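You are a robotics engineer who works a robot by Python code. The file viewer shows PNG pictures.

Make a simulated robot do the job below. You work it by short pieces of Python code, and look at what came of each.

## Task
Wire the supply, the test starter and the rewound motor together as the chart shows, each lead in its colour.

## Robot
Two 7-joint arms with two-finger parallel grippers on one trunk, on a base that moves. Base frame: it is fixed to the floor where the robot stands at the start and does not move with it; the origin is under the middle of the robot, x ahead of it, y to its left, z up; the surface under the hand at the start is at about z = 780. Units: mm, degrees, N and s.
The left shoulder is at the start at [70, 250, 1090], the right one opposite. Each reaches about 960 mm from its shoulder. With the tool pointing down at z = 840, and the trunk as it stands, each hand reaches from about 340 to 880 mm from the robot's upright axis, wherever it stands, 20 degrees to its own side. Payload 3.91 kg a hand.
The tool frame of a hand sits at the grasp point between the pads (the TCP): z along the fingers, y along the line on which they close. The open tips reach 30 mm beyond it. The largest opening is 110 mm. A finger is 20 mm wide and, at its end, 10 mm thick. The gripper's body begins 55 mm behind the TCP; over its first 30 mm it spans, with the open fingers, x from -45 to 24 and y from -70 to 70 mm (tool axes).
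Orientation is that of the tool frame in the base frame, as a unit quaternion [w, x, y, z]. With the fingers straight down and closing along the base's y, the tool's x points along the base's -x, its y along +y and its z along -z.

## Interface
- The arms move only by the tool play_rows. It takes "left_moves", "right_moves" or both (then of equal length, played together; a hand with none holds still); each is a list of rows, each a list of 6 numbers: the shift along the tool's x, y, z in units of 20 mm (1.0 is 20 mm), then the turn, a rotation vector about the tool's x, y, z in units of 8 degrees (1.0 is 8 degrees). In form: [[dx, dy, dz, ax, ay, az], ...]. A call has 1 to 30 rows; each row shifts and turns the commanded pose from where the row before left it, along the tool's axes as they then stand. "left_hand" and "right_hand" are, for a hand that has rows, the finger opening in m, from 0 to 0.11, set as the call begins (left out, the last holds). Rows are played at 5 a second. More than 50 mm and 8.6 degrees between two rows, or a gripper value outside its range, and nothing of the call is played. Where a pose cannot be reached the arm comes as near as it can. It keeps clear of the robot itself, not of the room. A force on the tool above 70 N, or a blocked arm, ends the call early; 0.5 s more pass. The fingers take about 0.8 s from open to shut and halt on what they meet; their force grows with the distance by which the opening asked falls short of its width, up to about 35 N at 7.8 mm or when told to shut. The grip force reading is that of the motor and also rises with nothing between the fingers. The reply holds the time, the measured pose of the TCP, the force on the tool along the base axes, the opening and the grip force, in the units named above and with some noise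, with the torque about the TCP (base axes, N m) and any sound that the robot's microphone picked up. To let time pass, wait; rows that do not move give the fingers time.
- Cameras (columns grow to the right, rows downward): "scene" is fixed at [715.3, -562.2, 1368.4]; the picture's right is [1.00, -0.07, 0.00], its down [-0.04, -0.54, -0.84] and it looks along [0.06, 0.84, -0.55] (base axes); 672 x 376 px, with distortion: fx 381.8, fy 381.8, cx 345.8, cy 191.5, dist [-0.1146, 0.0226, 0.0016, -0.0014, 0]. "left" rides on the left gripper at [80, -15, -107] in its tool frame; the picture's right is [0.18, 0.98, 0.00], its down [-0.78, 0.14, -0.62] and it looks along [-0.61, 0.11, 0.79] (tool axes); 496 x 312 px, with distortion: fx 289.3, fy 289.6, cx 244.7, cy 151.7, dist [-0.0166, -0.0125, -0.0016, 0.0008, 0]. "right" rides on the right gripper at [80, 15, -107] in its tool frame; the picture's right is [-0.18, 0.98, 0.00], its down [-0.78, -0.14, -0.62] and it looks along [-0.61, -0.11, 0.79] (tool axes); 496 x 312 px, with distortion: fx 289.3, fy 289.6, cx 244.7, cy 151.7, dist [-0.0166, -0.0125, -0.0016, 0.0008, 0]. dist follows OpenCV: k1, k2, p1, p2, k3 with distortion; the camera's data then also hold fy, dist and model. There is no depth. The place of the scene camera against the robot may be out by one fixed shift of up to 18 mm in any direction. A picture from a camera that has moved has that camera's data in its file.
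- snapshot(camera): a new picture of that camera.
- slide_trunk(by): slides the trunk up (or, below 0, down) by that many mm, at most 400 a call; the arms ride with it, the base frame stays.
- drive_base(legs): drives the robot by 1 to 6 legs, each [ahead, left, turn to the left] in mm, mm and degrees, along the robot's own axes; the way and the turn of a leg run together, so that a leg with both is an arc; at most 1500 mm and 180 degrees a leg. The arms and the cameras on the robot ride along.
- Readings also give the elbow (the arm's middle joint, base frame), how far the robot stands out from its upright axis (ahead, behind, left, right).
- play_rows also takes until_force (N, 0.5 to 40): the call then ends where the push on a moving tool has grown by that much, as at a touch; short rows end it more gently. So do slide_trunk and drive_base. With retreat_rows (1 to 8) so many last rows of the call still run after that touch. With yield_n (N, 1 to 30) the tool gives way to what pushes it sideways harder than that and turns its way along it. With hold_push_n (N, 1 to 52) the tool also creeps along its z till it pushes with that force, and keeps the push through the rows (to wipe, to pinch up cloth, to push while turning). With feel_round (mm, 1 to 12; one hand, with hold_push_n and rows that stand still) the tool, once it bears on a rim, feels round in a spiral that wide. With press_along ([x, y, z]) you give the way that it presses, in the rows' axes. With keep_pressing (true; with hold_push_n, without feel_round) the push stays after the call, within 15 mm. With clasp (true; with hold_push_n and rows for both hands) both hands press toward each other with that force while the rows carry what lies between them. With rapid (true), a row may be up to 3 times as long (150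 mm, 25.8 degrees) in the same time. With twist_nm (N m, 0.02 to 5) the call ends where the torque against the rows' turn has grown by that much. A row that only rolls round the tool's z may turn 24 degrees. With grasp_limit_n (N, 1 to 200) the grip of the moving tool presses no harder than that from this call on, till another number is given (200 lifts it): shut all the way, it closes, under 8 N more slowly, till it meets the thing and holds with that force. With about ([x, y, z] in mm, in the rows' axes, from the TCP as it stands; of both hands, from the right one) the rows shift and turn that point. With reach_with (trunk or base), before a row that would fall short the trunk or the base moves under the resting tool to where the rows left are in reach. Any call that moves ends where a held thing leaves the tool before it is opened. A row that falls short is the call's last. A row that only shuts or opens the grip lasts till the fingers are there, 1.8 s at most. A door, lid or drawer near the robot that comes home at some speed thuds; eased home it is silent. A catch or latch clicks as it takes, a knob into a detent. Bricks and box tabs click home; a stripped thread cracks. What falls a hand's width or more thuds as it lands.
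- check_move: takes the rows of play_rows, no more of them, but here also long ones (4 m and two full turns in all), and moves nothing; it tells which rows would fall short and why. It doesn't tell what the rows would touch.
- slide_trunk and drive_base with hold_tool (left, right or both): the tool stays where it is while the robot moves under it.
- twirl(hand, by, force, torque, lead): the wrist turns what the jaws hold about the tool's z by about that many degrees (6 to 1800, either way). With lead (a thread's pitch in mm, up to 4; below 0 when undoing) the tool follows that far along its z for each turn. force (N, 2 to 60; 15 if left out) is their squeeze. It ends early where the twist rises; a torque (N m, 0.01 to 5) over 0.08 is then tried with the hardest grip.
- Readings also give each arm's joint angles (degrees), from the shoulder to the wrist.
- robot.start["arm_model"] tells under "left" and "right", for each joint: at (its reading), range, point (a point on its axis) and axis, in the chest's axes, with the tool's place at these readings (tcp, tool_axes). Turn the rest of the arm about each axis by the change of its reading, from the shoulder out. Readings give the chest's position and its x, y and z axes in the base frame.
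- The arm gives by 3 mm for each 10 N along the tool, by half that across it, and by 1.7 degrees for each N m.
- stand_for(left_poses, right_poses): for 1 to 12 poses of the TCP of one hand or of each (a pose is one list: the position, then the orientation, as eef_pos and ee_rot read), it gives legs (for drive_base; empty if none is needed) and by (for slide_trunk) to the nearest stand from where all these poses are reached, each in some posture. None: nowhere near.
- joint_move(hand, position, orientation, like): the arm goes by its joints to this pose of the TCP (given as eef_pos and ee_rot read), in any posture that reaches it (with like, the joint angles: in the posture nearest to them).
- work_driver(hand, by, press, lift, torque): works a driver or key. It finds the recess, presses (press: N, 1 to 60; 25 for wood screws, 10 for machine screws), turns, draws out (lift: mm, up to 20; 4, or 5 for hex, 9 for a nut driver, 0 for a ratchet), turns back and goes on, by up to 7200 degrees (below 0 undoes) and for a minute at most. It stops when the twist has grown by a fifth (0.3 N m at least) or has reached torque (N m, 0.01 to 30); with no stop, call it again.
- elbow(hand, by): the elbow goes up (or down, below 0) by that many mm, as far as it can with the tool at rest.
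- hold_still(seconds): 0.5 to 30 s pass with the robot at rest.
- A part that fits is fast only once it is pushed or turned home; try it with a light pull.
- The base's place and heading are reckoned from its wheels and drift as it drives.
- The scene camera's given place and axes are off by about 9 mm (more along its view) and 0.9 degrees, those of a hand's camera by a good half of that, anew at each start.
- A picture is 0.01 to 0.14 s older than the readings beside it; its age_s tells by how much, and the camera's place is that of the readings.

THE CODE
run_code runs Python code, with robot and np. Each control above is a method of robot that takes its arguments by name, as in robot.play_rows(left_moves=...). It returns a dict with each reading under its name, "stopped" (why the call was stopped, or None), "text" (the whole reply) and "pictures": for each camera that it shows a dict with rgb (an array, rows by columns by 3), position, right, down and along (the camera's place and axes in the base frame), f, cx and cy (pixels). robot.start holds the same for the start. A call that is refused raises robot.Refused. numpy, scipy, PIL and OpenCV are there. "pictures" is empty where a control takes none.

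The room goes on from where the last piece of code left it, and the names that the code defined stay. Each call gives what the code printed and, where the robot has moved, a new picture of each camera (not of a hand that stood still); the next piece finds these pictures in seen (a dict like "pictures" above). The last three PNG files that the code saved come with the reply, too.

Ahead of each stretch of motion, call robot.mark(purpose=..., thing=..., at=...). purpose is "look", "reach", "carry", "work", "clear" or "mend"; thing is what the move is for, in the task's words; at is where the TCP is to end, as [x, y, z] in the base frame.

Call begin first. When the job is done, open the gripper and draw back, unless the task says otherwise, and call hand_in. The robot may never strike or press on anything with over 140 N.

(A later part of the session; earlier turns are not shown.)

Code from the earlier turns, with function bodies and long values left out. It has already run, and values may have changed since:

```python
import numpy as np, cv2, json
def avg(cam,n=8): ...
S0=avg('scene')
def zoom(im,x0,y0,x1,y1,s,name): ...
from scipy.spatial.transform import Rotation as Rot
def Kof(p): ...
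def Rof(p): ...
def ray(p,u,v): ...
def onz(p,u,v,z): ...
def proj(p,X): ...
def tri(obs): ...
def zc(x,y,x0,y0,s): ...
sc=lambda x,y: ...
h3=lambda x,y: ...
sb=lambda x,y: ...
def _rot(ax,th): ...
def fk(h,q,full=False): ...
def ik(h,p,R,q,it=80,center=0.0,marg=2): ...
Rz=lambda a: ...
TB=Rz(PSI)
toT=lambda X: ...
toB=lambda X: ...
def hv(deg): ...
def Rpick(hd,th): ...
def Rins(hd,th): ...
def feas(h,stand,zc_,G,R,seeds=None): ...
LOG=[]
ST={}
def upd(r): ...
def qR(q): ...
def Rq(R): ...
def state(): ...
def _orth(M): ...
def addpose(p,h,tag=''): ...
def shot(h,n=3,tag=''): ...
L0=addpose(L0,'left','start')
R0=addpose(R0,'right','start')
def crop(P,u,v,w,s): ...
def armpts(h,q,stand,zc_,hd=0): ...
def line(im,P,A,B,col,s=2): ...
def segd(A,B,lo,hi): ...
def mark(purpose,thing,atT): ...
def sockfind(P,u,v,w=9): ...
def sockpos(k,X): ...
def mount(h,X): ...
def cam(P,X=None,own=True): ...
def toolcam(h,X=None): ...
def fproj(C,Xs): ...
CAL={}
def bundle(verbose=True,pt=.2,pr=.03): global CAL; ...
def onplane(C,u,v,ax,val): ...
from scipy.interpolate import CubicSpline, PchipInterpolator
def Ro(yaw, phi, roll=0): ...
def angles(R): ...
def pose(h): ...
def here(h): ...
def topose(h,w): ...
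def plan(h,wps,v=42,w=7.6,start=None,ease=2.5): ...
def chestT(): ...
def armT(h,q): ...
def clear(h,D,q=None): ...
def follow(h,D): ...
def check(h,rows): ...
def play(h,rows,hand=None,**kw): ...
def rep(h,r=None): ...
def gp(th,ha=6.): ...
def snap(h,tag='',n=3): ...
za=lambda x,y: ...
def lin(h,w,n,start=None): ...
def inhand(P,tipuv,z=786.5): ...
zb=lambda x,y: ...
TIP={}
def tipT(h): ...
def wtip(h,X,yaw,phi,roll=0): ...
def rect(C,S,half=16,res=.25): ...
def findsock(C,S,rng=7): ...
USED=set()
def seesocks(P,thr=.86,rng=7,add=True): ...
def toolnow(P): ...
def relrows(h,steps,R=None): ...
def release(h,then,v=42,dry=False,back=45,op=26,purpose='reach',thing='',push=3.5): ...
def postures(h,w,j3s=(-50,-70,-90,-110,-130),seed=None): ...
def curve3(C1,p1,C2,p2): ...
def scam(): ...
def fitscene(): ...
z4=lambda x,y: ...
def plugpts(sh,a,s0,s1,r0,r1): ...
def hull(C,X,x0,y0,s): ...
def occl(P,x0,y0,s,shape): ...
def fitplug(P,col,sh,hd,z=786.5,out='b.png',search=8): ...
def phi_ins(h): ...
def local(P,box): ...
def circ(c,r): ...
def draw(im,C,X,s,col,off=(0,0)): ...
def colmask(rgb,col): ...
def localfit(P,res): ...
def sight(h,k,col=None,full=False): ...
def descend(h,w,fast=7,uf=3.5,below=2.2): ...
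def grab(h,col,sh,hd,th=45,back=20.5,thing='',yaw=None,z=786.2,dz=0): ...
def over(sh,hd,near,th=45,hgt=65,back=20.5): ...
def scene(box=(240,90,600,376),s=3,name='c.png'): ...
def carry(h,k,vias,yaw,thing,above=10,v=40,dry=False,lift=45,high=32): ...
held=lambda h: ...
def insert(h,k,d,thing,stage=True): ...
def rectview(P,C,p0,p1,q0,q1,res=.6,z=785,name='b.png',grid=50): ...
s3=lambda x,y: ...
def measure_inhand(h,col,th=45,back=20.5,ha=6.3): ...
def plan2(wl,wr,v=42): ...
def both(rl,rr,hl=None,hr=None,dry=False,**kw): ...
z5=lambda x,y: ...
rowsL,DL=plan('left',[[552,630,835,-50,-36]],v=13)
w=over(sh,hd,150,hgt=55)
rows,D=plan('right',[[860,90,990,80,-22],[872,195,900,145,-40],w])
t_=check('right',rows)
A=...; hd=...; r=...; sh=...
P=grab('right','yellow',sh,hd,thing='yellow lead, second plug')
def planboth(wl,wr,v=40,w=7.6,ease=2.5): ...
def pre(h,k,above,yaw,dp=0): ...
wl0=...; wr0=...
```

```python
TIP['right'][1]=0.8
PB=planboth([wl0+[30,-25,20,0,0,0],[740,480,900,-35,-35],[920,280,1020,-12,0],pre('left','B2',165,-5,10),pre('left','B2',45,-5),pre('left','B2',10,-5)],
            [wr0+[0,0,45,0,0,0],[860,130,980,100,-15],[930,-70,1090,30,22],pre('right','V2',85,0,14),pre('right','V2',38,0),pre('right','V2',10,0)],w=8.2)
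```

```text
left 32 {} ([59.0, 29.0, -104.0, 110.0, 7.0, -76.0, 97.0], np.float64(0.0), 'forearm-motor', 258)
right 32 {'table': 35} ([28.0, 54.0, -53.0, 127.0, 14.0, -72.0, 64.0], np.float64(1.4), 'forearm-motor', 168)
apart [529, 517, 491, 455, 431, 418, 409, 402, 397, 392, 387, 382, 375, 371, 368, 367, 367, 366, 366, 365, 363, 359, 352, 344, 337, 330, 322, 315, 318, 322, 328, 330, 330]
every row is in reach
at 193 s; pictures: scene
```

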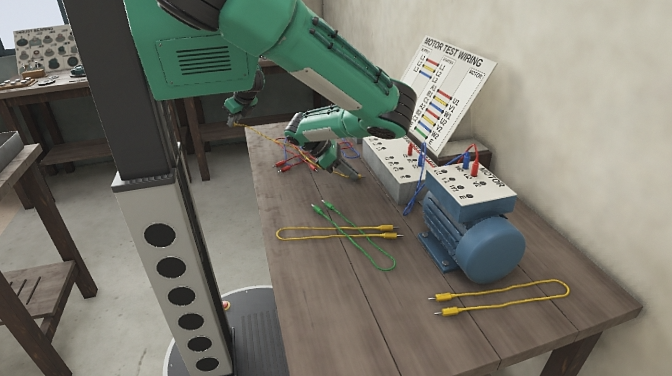

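```python
PB=planboth([wl0+[30,-25,20,0,0,0],[740,480,900,-35,-35],[920,280,1020,-12,0],pre('left','B2',165,-3,10),pre('left','B2',45,-3),pre('left','B2',12,-3)],
            [wr0+[0,0,45,0,0,0],[860,130,980,100,-15],[930,-70,1090,30,22],pre('right','V2',85,0,14),pre('right','V2',38,0),pre('right','V2',11,0)],v=45,w=8.45)
mark('carry','yellow lead to starter B2 and motor V2',topose('left',PB['left'][1][-1])[0])
r=both(PB['left'][0],PB['right'][0]);rep('left',r);rep('right')
import shutil
dR=sight('right','V2');shutil.copy('a.png','b.png');dL=sight('left','B2',full=True)
```

```text
left 31 {} ([59.0, 28.0, -104.0, 110.0, 8.0, -78.0, 99.0], np.float64(0.0), 'forearm-motor', 254)
right 31 {'table': 35} ([28.0, 54.0, -53.0, 127.0, 14.0, -72.0, 64.0], np.float64(1.6), 'forearm-motor', 168)
apart [529, 516, 486, 448, 426, 414, 406, 400, 395, 390, 386, 380, 373, 370, 368, 367, 366, 366, 366, 364, 361, 356, 348, 341, 333, 325, 318, 316, 321, 327, 330, 330]
every row is in reach
   ["left joints allow a turn about the tool's z of: [310.0, -150.0]", "right joints allow a turn about the tool's z of: [180.0, -290.0]"]
left at [1040.9  152.4  895.3   -3.3   44.6    0. ] F [-0.7  0.1 -0.5] open 11.6 grip 34.4 q [57, 29, -102, 110, 6, -78, 97] elb [ 865.  517. 1142.] t 200.5
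right at [1041.7 -162.   999.8    0.3   44.9    0.1] F [-0.2 -0.3  0. ] open 11.4 grip 35.0 q [56, 60, -86, 128, 15, -67, 82] elb [ 733. -494. 1224.] t 200.5
  V2 [231.88, 36.01] 0.96 [-0.7  1. ];
rms 0.02 socket-tip [-2.4  0.8 -9.9] axis tilt [-0.1  0.1] pose corr [0.09, -0.94, 0.32, -0.03, -0.01, -0.01]
  B2 [239.83, 51.48] 0.98 [-2.1  0.9];  L3 [491.22, 23.91] 0.74 [-2.7  1.7];
socket-tip [ 1.4  0.1 -9.1] axis tilt [-0.2  0. ] pose corr [0.34, -0.74, 0.69, -0.02, -0.02, -0.01]
at 201 s; pictures: scene, right, left, b.png, a.png
```

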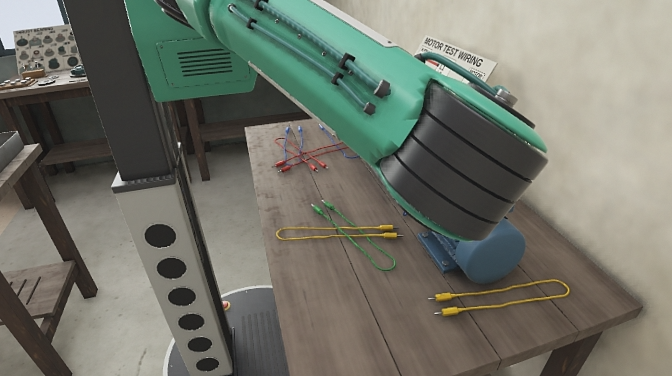

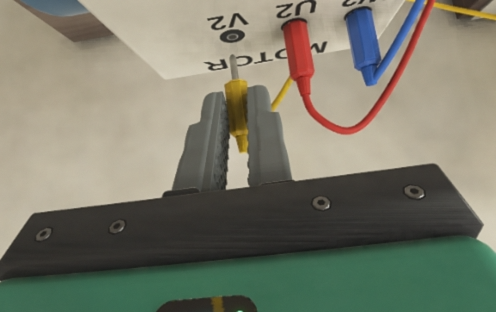

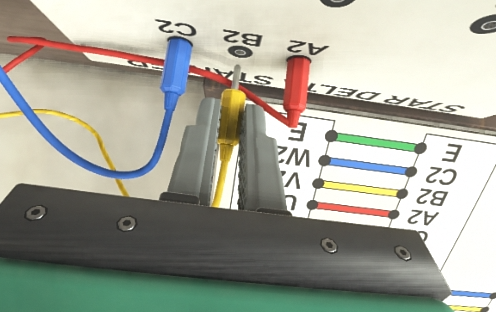

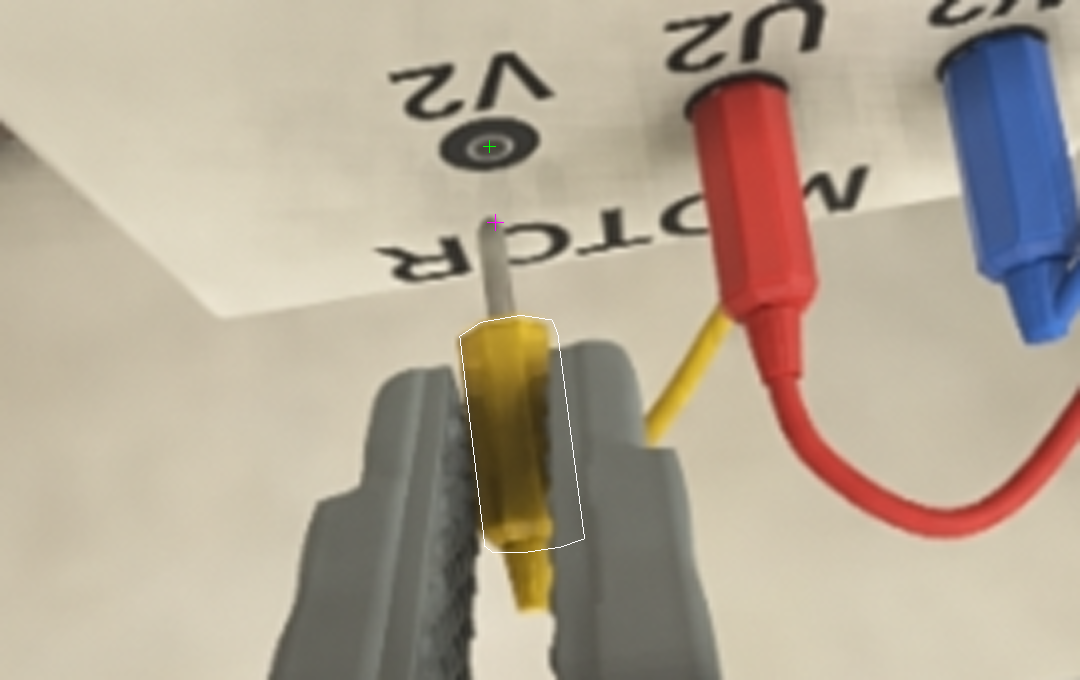

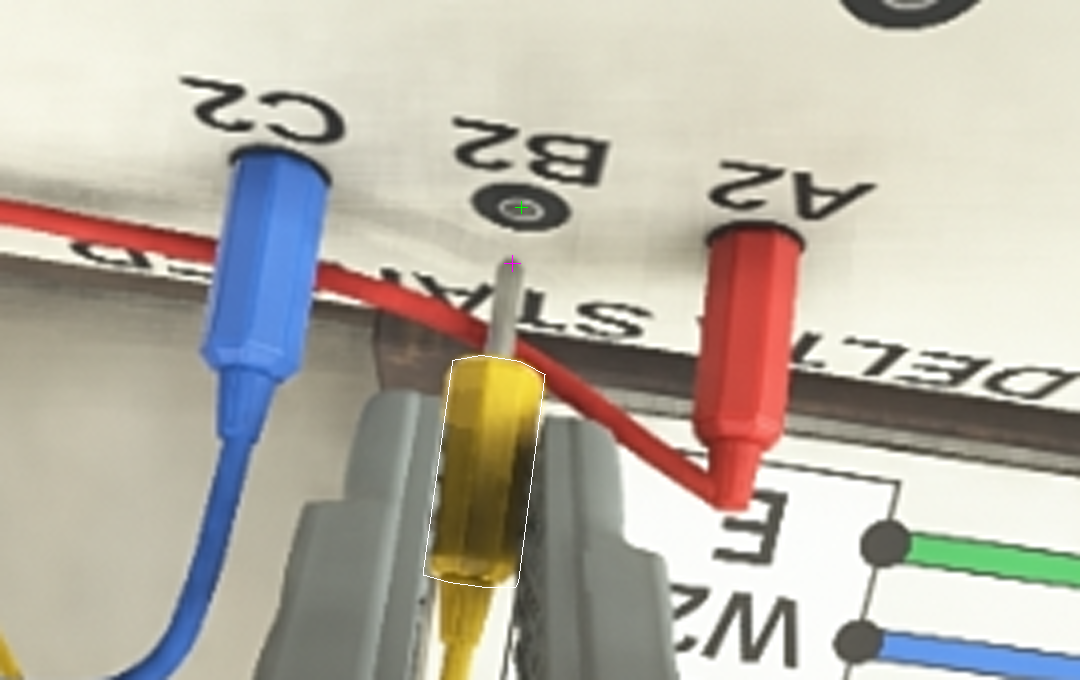

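```python
def insert(h,k,d,thing,stage=1.0):
    R=pose(h)[1];p0,_=pose(h)
    mark('work',thing,p0+d+[0,0,-16])
    if np.hypot(*d[:2])>stage and d[2]<-6:
        n=-d[2]-3.5
        play(h,relrows(h,[[d[0]*.7,d[1]*.7,-n*.4],[d[0]*.3,d[1]*.3,-n*.6]],R));d=sight(h,k)
    z0=tipT(h);n=max(-d[2]-2.5,0)
    st=([[d[0]*.7,d[1]*.7,-n*.45],[d[0]*.3,d[1]*.3,-n*.55]] if n>3 else [[d[0],d[1],-n]])+[[0,0,-2.5]]*4
    r=play(h,relrows(h,st,R),until_force=6.5);e=tipT(h)-z0-d;F=np.array(ST[h+'_ft_force'])@TB;print(' started',e,'F',F.round(1),r['stopped'] is not None)
    if r['stopped'] or F[2]>4.5:
        dd=sight(h,k);e[2]=-dd[2]
        if dd[2]<2.5: rep(h,r);return False
    cmd=e[2] if r['stopped'] else -7.5
    n=int(np.ceil((23+cmd)/3.5));st=[[0,0,-(23+cmd)/n]]*n
    r=play(h,relrows(h,st,R),until_force=27);rep(h,r);snapd='snap' in r['text']
    USED.add(k);dd=sight(h,k);ok=dd[2]>14.6 or snapd
    if not ok:USED.discard(k)
    print('SEATED' if ok else 'NOT SEATED','depth',round(dd[2],1),'snap',snapd);return ok
TIP['left'][1]=-0.25;TIP['right'][1]=0.25
ok=insert('left','B2',dL+[0,.25,0],'yellow lead into starter B2');shutil.copy('a.png','b.png')
if ok:
    dR=sight('right','V2');ok=insert('right','V2',dR,'yellow lead into motor V2')
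```

```text
A1 [340.57, 0.72] 0.71 [-2.1  0.7];  B2 [240.66, 56.15] 0.96 [-2.1  1. ];
rms 0.02 socket-tip [-2.   1.2 -4.7] axis tilt [-0.1  0. ] pose corr [0.37, -0.98, 0.78, -0.03, -0.02, -0.01]
 started [-1.3  1.6 -5.3] F [ 0.7 -1.2  3.3] False
   ["left joints allow a turn about the tool's z of: [310.0, -150.0]", 'heard: snap']
left at [1040.2  152.2  870.4   -3.1   45.6    0. ] F [ 0.6  1.4 17.2] open 11.6 grip 35.1 q [55, 28, -103, 107, 2, -76, 99] elb [ 859.  514. 1130.] t 204.0
  A1 [330.2, 56.92] 0.95 [-3.8 -0.5];  B1 [239.92, 42.59] 0.94 [-3.8  0.1];  C1 [146.28, 28.0] 0.94 [-3.8  0.7];  E [22.57, 9.75] 0.79 [-4.1  1.3];  L3 [488.45, 83.27] 0.71 [-4.  -1.3];
rms 0.03 socket-tip [-0.1 -0.  15.5] axis tilt [ 0.9 -0.1] pose corr [1.94, -0.04, 0.96, -0.01, -0.02, 0.01]
SEATED depth 15.5 snap True
  V2 [232.16, 35.95] 0.97 [ 1.6 -0.7];
rms 0.01 socket-tip [ -1.8   1.5 -10.2] axis tilt [0.  0.2] pose corr [-0.32, 0.54, -0.66, 0.02, 0.02, 0.01]
  mE [126.15, 3.23] 0.72 [-1.1 -0.6];  V2 [231.76, 49.71] 0.94 [-0.2 -0.7];
rms 0.01 socket-tip [ 1.5 -0.1 -4. ] axis tilt [0.  0.2] pose corr [0.1, 0.65, 0.07, 0.02, -0.0, 0.01]
 started [ 0.3  1.3 -6.2] F [-0.8  0.6  2.2] False
   ["right joints allow a turn about the tool's z of: [180.0, -290.0]", 'heard: snap']
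right at [1038.4 -160.3  974.9    0.3   45.9    0.1] F [-2.4 -2.8 21.7] open 11.4 grip 35.4 q [52, 59, -87, 125, 10, -66, 84] elb [ 732. -490. 1209.] t 207.4
  V1 [307.14, 19.52] 0.97 [0.4 0.8];  W1 [215.35, 35.79] 0.97 [0.4 0.8];  mE [129.08, 51.53] 0.97 [0.4 0.7];
rms 0.03 socket-tip [ 0.6 -0.5 15.4] axis tilt [0.9 0.1] pose corr [-0.22, -0.79, -0.09, 0.0, 0.0, 0.02]
SEATED depth 15.4 snap True
at 207 s; pictures: scene, right, left, b.png, a.png
```

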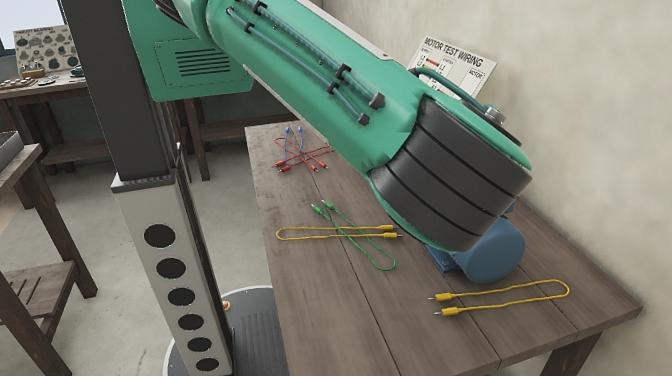

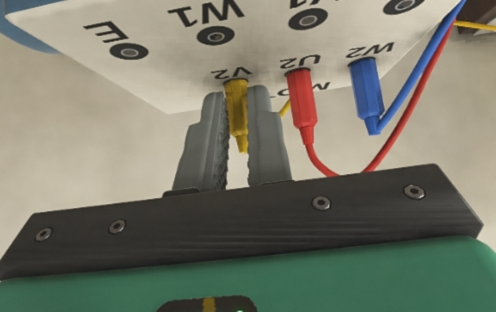

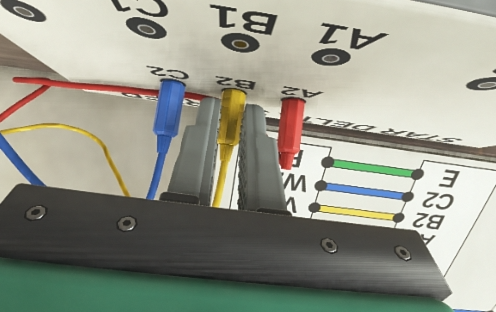

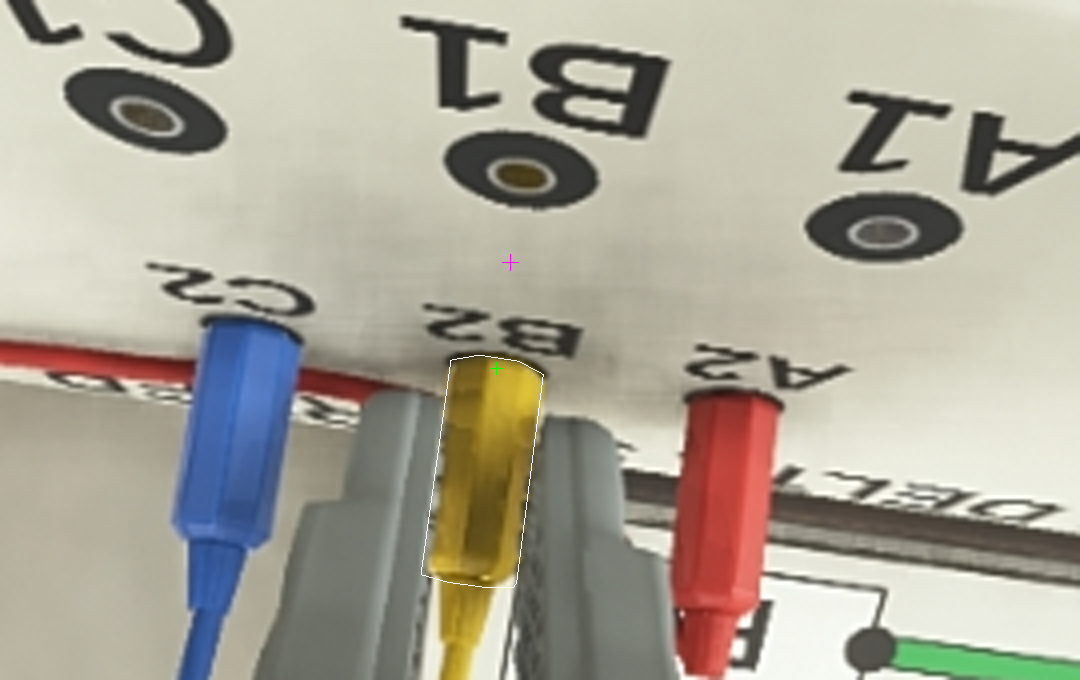

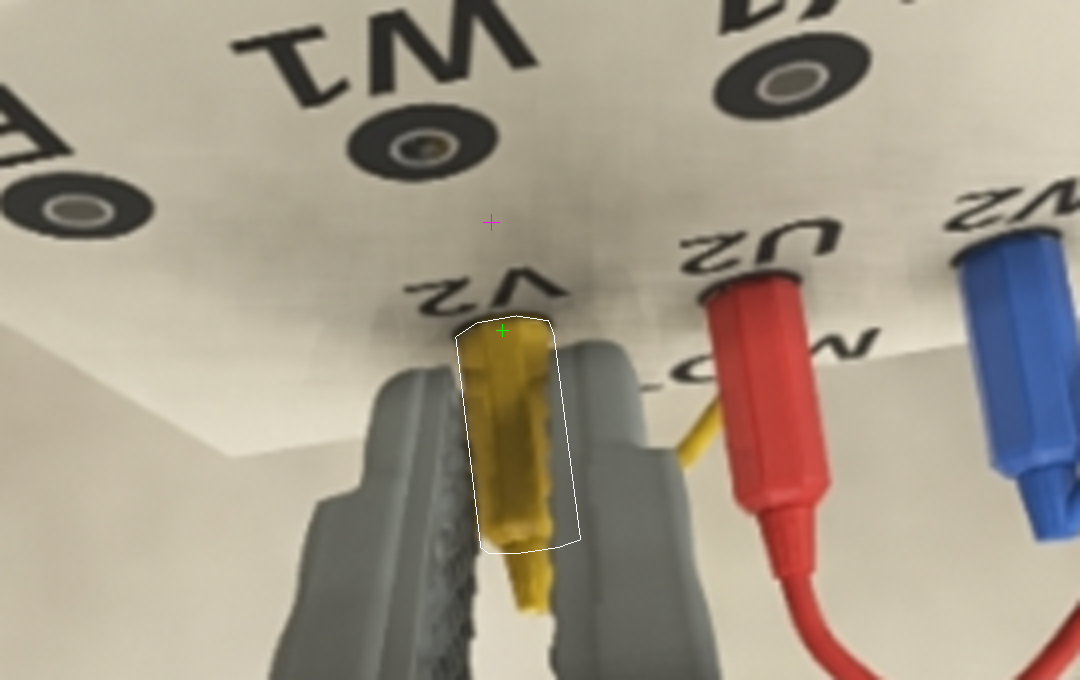

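```python
for P in LOG:
    w=toT(P['tp']);print(P['id'],P['h'][0],w.round(0).astype(int).tolist(),np.round(angles(TB.T@P['tR'])[:2]).astype(int).tolist(),end=' | ')
zoom(L0['rgb'],215,20,440,195,6,'a.png');zoom(R0['rgb'],300,0,460,110,7,'b.png');zoom(S0['rgb'],300,190,420,280,9,'c.png')
```

```text
0 l [620, 310, 1080] [-12, 0] | 1 r [585, -157, 1156] [-12, 0] | 2 l [894, 523, 1079] [-1, 0] | 3 r [947, 55, 1156] [-1, 0] | 4 l [895, 523, 1327] [-1, 0] | 5 r [948, 57, 1405] [-1, 0] | 6 l [1042, 520, 1328] [-1, 0] | 7 r [1096, 54, 1405] [-1, 0] | 8 r [1193, 3, 914] [-93, -38] | 9 r [1193, 9, 823] [-92, -38] | 10 r [1194, 12, 810] [-92, -38] | 11 r [1194, 12, 811] [-92, -38] | 12 r [1023, 109, 940] [18, 52] | 13 r [1019, 108, 909] [18, 53] | 14 r [1019, 110, 885] [18, 53] | 15 r [1020, 110, 881] [18, 53] | 16 r [1218, 22, 1001] [-118, -36] | 17 r [1183, 67, 875] [-92, -38] | 18 r [1185, 67, 811] [-92, -38] | 19 r [1193, 18, 813] [-92, -38] | 20 r [1200, 56, 834] [-97, -38] | 21 r [1211, 58, 810] [-95, -38] | 22 r [760, 192, 916] [-15, -38] | 23 r [810, 185, 831] [-10, -38] | 24 r [749, 207, 871] [-5, -45] | 25 r [745, 208, 811] [-3, -45] | 26 r [1015, -100, 1017] [5, 45] | 27 r [1017, -93, 1006] [5, 45] | 28 r [1016, -95, 1008] [5, 45] | 29 r [1013, -95, 989] [5, 48] | 30 r [742, -263, 871] [120, -45] | 31 r [747, -265, 807] [121, -45] | 32 r [1019, -130, 1016] [0, 45] | 33 r [1018, -128, 1009] [0, 45] | 34 r [1015, -128, 990] [0, 46] | 35 r [849, -237, 995] [85, -35] | 36 r [850, -249, 856] [86, -45] | 37 r [851, -253, 809] [86, -45] | 38 r [1018, 180, 909] [12, 45] | 39 r [1023, 183, 903] [12, 45] | 40 r [1020, 181, 884] [12, 46] | 41 r [880, -3, 1041] [15, -9] | 42 l [744, -140, 872] [52, -45] | 43 l [748, -142, 809] [37, -45] | 44 l [667, 411, 911] [-40, -36] | 45 r [895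, -54, 1064] [25, -10] | 46 r [895, -54, 1064] [25, -10] | 47 r [895, -54, 1064] [25, -10] | 48 r [895, -54, 1064] [25, -10] | 49 r [865, 224, 864] [165, -45] | 50 r [868, 220, 809] [165, -45] | 51 r [1020, -162, 1014] [0, 45] | 52 l [1019, 154, 910] [-3, 45] | 53 l [1022, 153, 905] [-3, 45] | 54 l [1018, 153, 884] [-3, 46] | 55 r [1019, -164, 1015] [0, 45] | 56 r [1016, -162, 1008] [0, 45] | 57 r [1016, -160, 989] [0, 46] |
at 207 s; pictures: a.png, b.png, c.png
```

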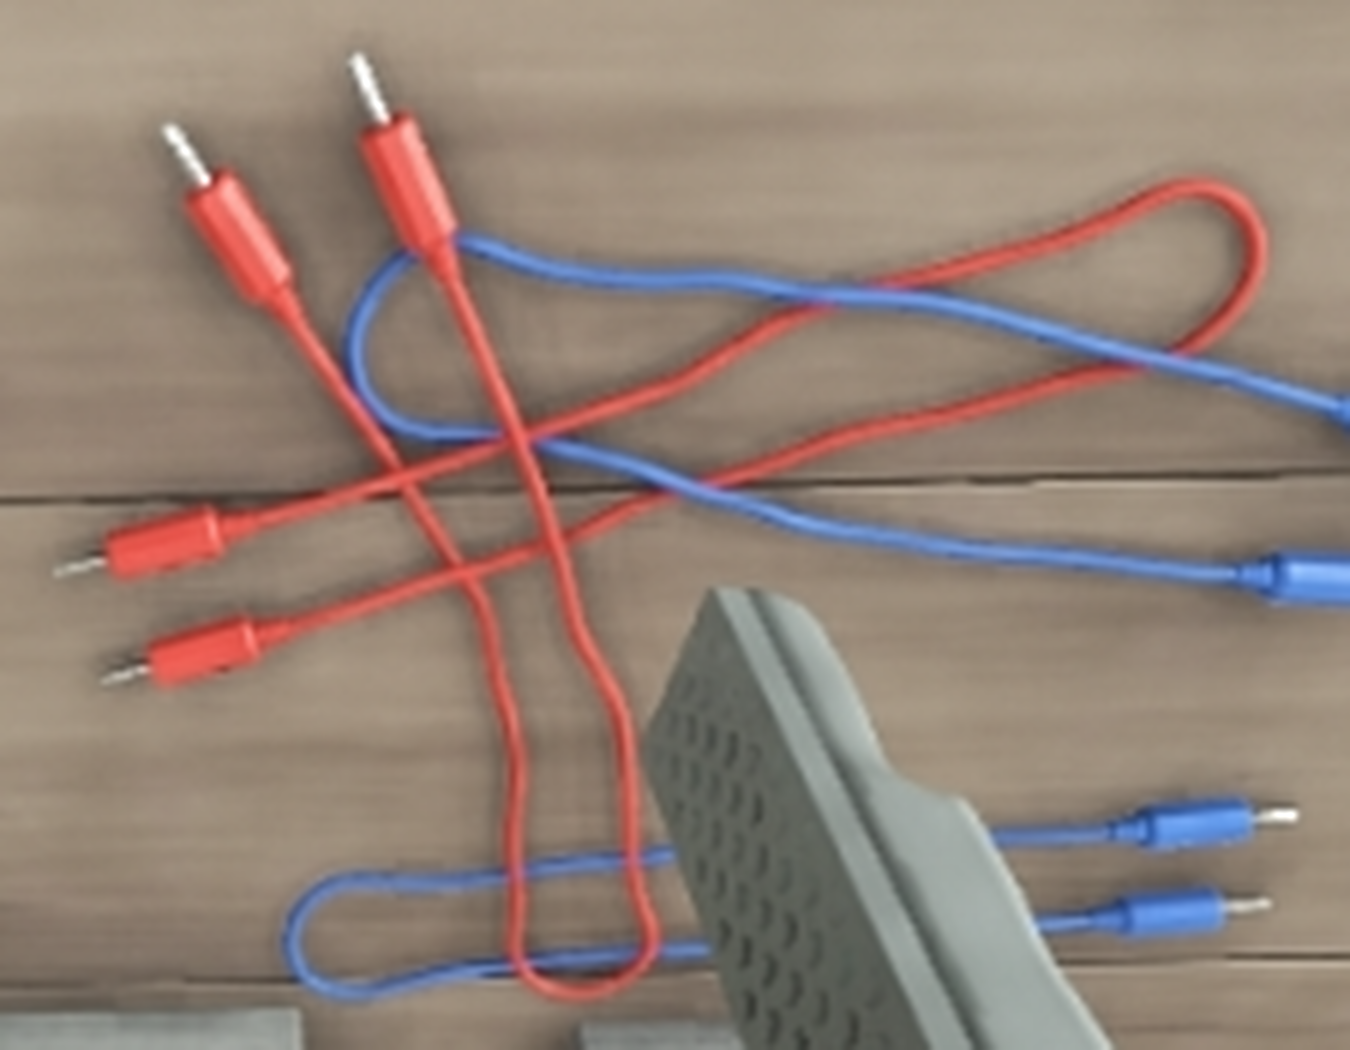

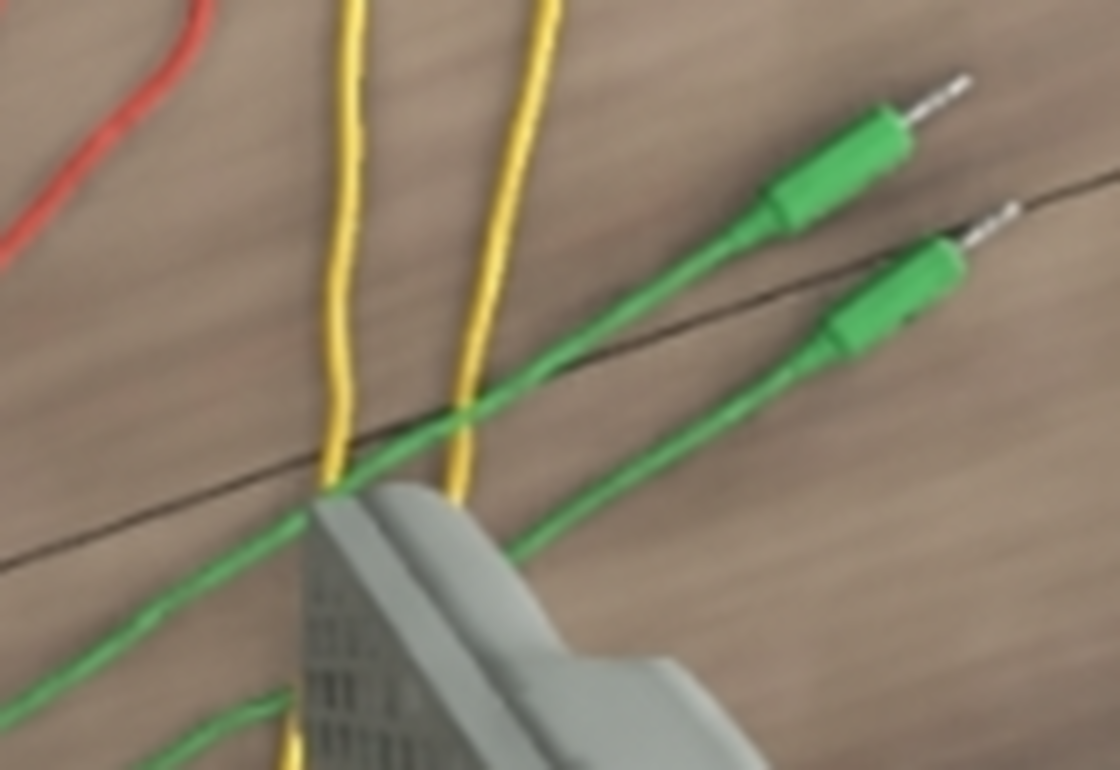

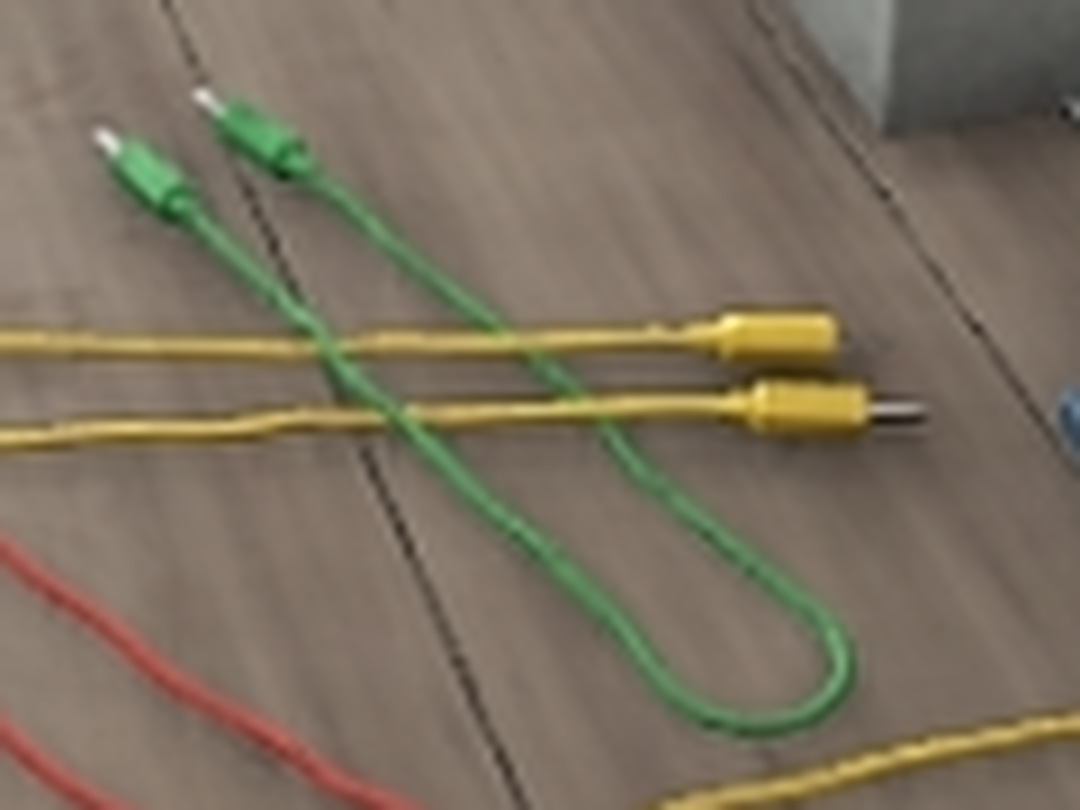

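```python
def releaseboth(tl,tr,thing,op=26,push=(5,6),back=45,v=42,dry=False):
    R0_={};RW={};DD={}
    for h,then,pu in(('left',tl,push[0]),('right',tr,push[1])):
        w=here(h);R=Ro(*w[3:]);w1=w+[0,0,pu,0,0,0];R0_[h],_=lin(h,w1,1,start=w)
        RW[h],DD[h]=plan(h,[w1+np.r_[-back*R[:,2],0,0,0]]+then,v=v,w=8.2,start=w1);print(h,len(RW[h]),clear(h,DD[h]),follow(h,DD[h]))
    t_=both(RW['left'],RW['right'],dry=True);print(t_)
    if dry or 'fall short' in t_:return
    mark('clear',thing[0],pose('right')[0])
    r=both(R0_['left']+[[0]*6],R0_['right']+[[0]*6],hl=op,hr=op)
    if r['stopped'] or min(ST['left_opening'],ST['right_opening'])<op-4:rep('left',r);rep('right');return r
    mark('reach',thing[1],topose('right',DD['right'][-1])[0])
    r=both(RW['left'],RW['right']);rep('left',r);rep('right');return r
sh,hd=np.array([888,-72,786.5]),-17
wR=over(sh,hd,150,hgt=60);print(wR)
releaseboth([[900,220,1000,-50,5],[860,215,930,-130,-35]],[[900,-150,1040,50,5],[865,-85,920,135,-36],wR],None,dry=True)
postures('left',np.array([876,-33,786,-195,-45]),(-60,-90,-110),seed=[40,0,-80,80,0,-70,-100])
```

```text
[865.5 -65.1 846.  163.  -45.    0. ]
left 23 {} ([85.0, 10.0, -130.0, 125.0, 57.0, -96.0, -4.0], np.float64(0.0), 'forearm-motor', 250)
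right 27 {} ([71.0, 17.0, -142.0, 123.0, 13.0, -98.0, -28.0], np.float64(0.0), 'forearm-motor', 185)
every row is in reach
   [  -3.    0.  -60.   94.  -37.  -63. -126.] 0.2 [552. 329. 945.] 232
   [ 23.   7. -90.  94. -21. -77. -99.] 0.2 [722. 374. 979.] 232
   [  41.    4. -110.   94.   -8.  -82.  -80.] 0.2 [ 821.  352. 1040.] 232
at 207 s; pictures: scene
```

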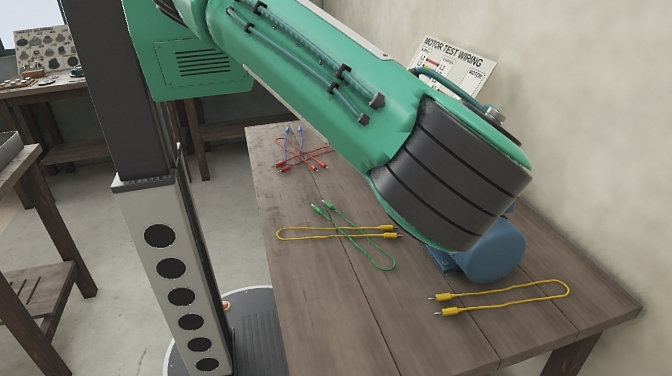

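```python
r=releaseboth([[900,220,1000,-50,5],[860,215,930,-130,-35]],[[900,-150,1040,50,5],[865,-85,920,135,-36],wR],('yellow lead at B2 and V2','second yellow lead, first plug'),op=25)
A=snap('right');sh,hd,_=fitplug(A,'yellow',sh,hd,search=5);S3=scene()
```

```text
left 23 {} ([85.0, 10.0, -130.0, 125.0, 57.0, -96.0, -4.0], np.float64(0.0), 'forearm-motor', 250)
right 27 {} ([71.0, 17.0, -142.0, 123.0, 13.0, -98.0, -28.0], np.float64(0.0), 'forearm-motor', 185)
every row is in reach
   ["left joints allow a turn about the tool's z of: [180.0, -190.0]", "right joints allow a turn about the tool's z of: [310.0, -150.0]"]
left at [ 864.1  212.3  927.1 -130.   -34.6   -0.8] F [-0.2  0.   0.5] open 25.8 grip 0.2 q [84, 10, -129, 124, 57, -96, -4] elb [ 961.  394. 1287.] t 214.1
right at [866.6 -63.8 840.1 162.9 -44.4   0.3] F [0.6 1.2 0.3] open 25.3 grip 0.2 q [66, 21, -138, 122, 9, -100, -34] elb [ 897. -290. 1177.] t 214.1
plug shoulder [894.2 -75.5 786.5] heading -20.1 fit 0.99
at 214 s; pictures: scene, right, left, b.png, c.png
```

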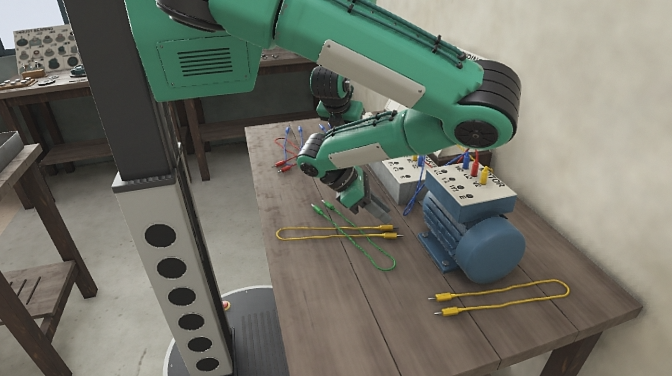

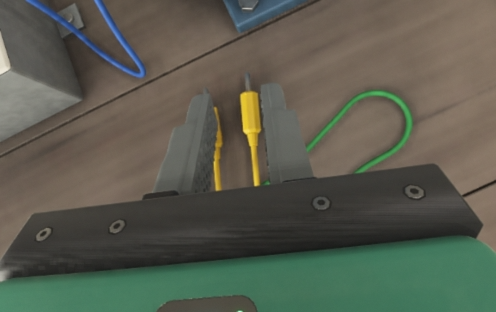

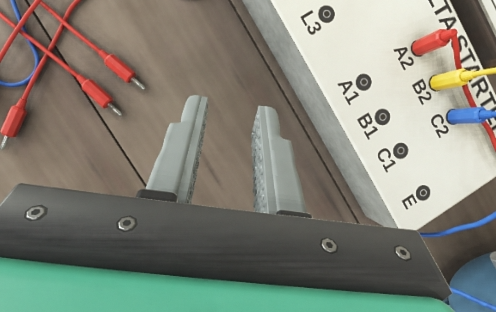

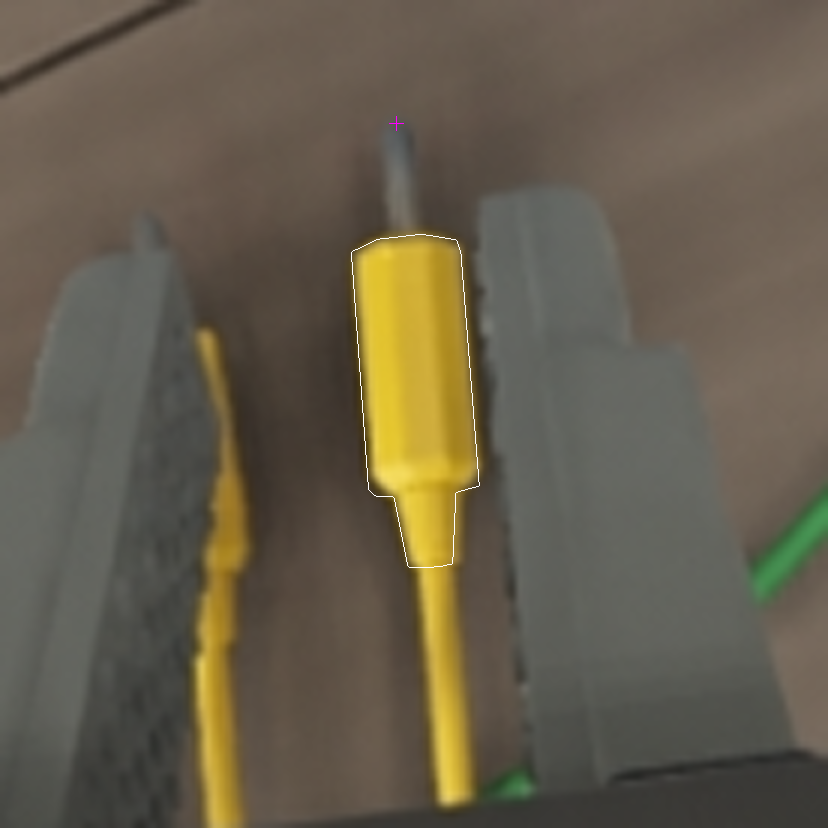

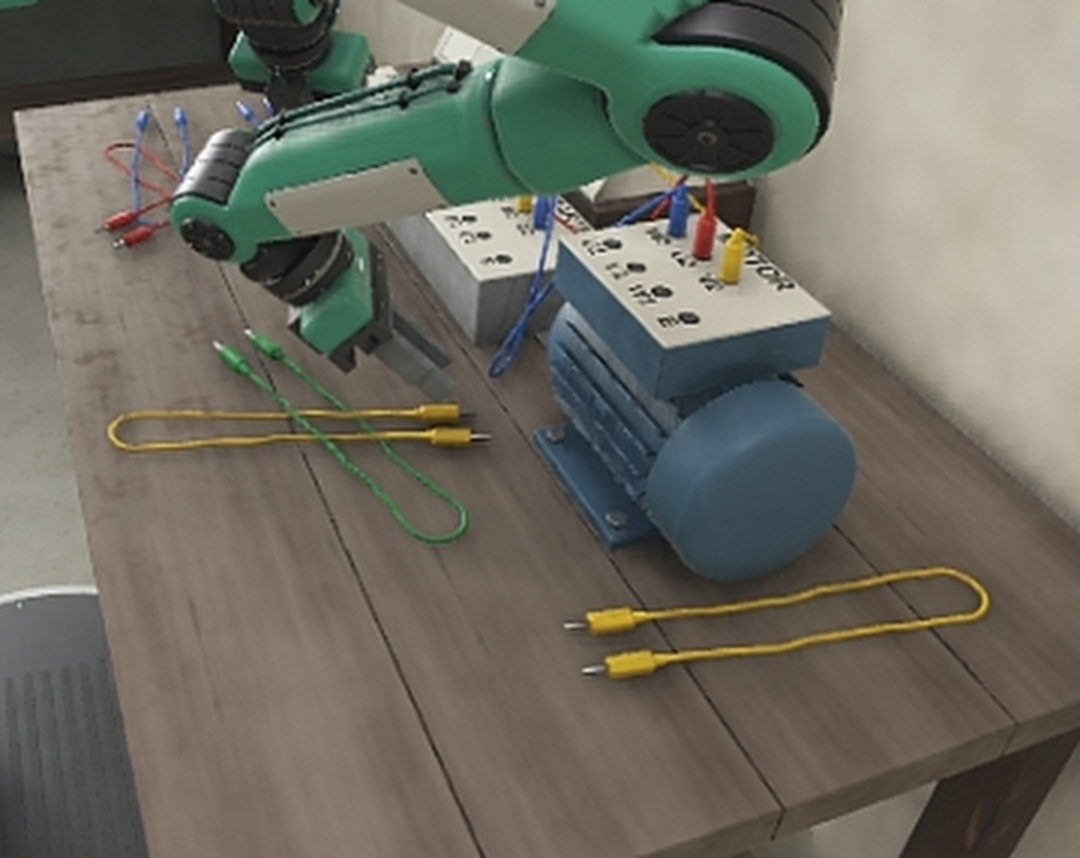

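```python
P=grab('right','yellow',sh,hd,thing='second yellow lead, first plug')
shb,hdb,_=fitplug(P,'yellow',(900,-42),-17,search=4,out='a.png')
wL=over(shb,hdb,-190,hgt=55);print(wL)
wr0=here('right')
rowsR,DR=plan('right',[wr0+[-8,-25,16,6,0,0],[842,-168,810,192,-45]],v=25)
rowsL,DL=plan('left',[[865,60,895,-180,-43],wL],v=36)
rowsL2,DL2=lin('left',wL-[0,0,55,0,0,0],3,start=wL)
print(len(rowsR),len(rowsL),follow('right',DR),follow('left',np.r_[DL,DL2]),clear('left',np.r_[DL,DL2]),clear('right',DR));print(both(rowsL+rowsL2,rowsR,dry=True))
```

```text
touch [874.3 -67.  786.9 159.7 -44.7  -0.1] [ 0.5 -0.2  1.8]
   ["right joints allow a turn about the tool's z of: [300.0, -150.0]"]
right at [873.9 -67.1 786.9 159.6 -44.8  -0.1] F [-0.5 -0.1  2. ] open 11.4 grip 34.8 q [53, 27, -126, 113, 0, -97, -43] elb [ 839. -326. 1117.] t 217.8
plug shoulder [893.2 -74.1 787. ] heading 339.0 fit 0.97
tip in tool [20.4 -0.  51.2] nominal [20.2  0.  51.4] axis [0.71, 0.011, 0.704] opening 11.4
plug shoulder [897.1 -41.7 786.5] heading -15.6 fit 0.95
[ 874.4  -35.4  841.  -195.6  -45.     0. ]
7 12 ([64.0, 50.0, -145.0, 123.0, -30.0, -68.0, -56.0], np.float64(0.1), 'forearm-motor', 178) ([70.0, -19.0, -145.0, 95.0, 20.0, -78.0, -40.0], np.float64(0.2), 'forearm-motor', 219) {'table': 35} {'table': 36}
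every row is in reach
at 218 s; pictures: scene, right, b.png, a.png
```

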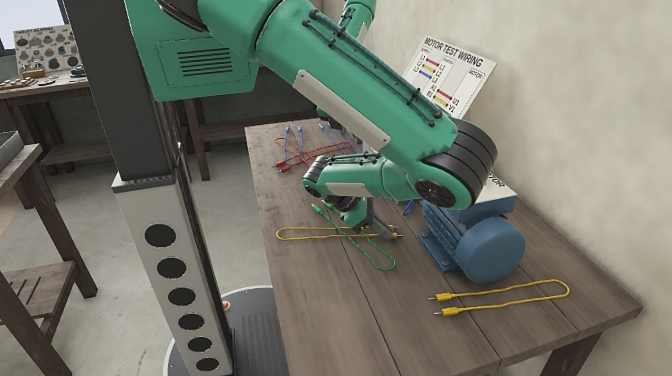

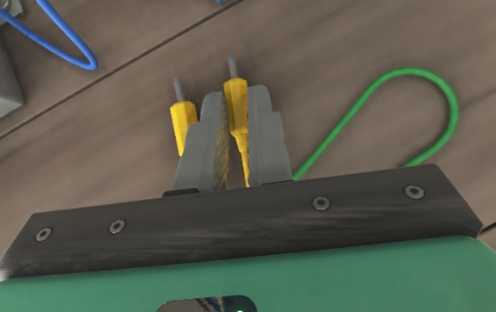

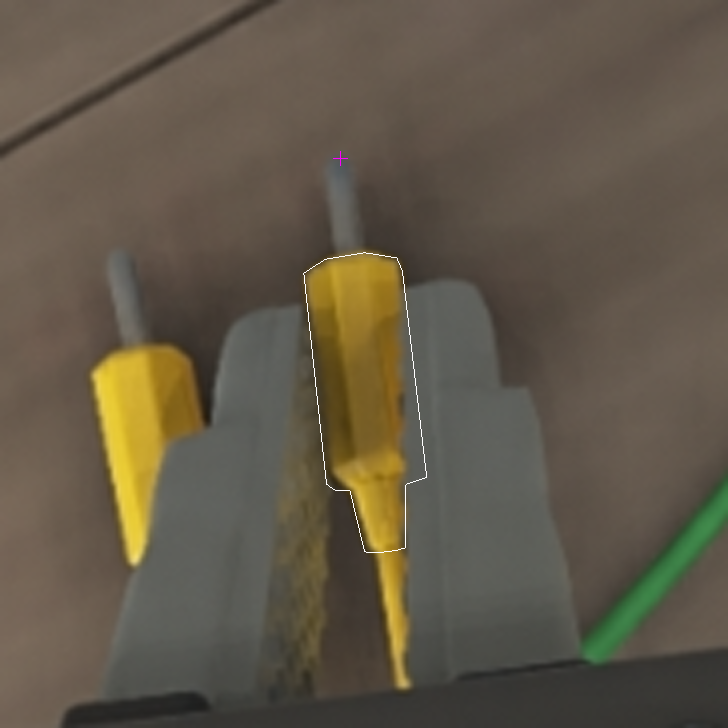

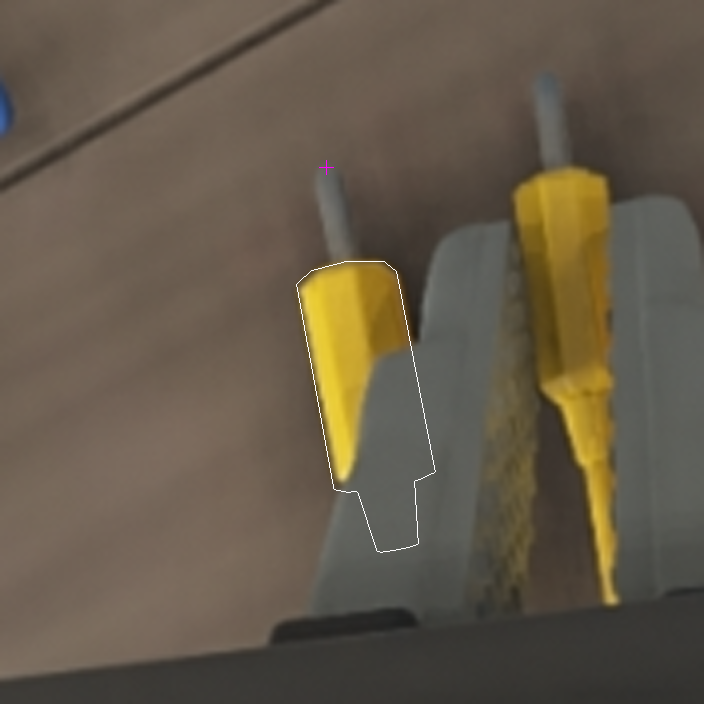

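```python
mark('reach','second yellow lead, second plug',topose('left',wL)[0])
r=both(rowsL,rowsR);rep('left',r);rep('right')
A=snap('left');shb,hdb,_=fitplug(A,'yellow',shb,hdb,search=12);S3=scene()
```

```text
["left joints allow a turn about the tool's z of: [130.0, -290.0]", "right joints allow a turn about the tool's z of: [360.0, -110.0]"]
left at [ 871.6  -34.6  839.2 -195.6  -45.1   -0.1] F [-0.2 -0.1 -0.2] open 25.8 grip 0.1 q [64, -7, -129, 102, 13, -87, -58] elb [ 918.  277. 1158.] t 221.3
right at [ 839.6 -170.9  810.3  192.4  -45.2   -0. ] F [1.  0.4 0.4] open 11.4 grip 34.9 q [51, 59, -128, 123, -33, -62, -66] elb [ 716. -491. 1194.] t 221.3
plug shoulder [894.7 -38.9 786.5] heading -14.5 fit 0.99
at 221 s; pictures: scene, right, left, b.png, c.png
```

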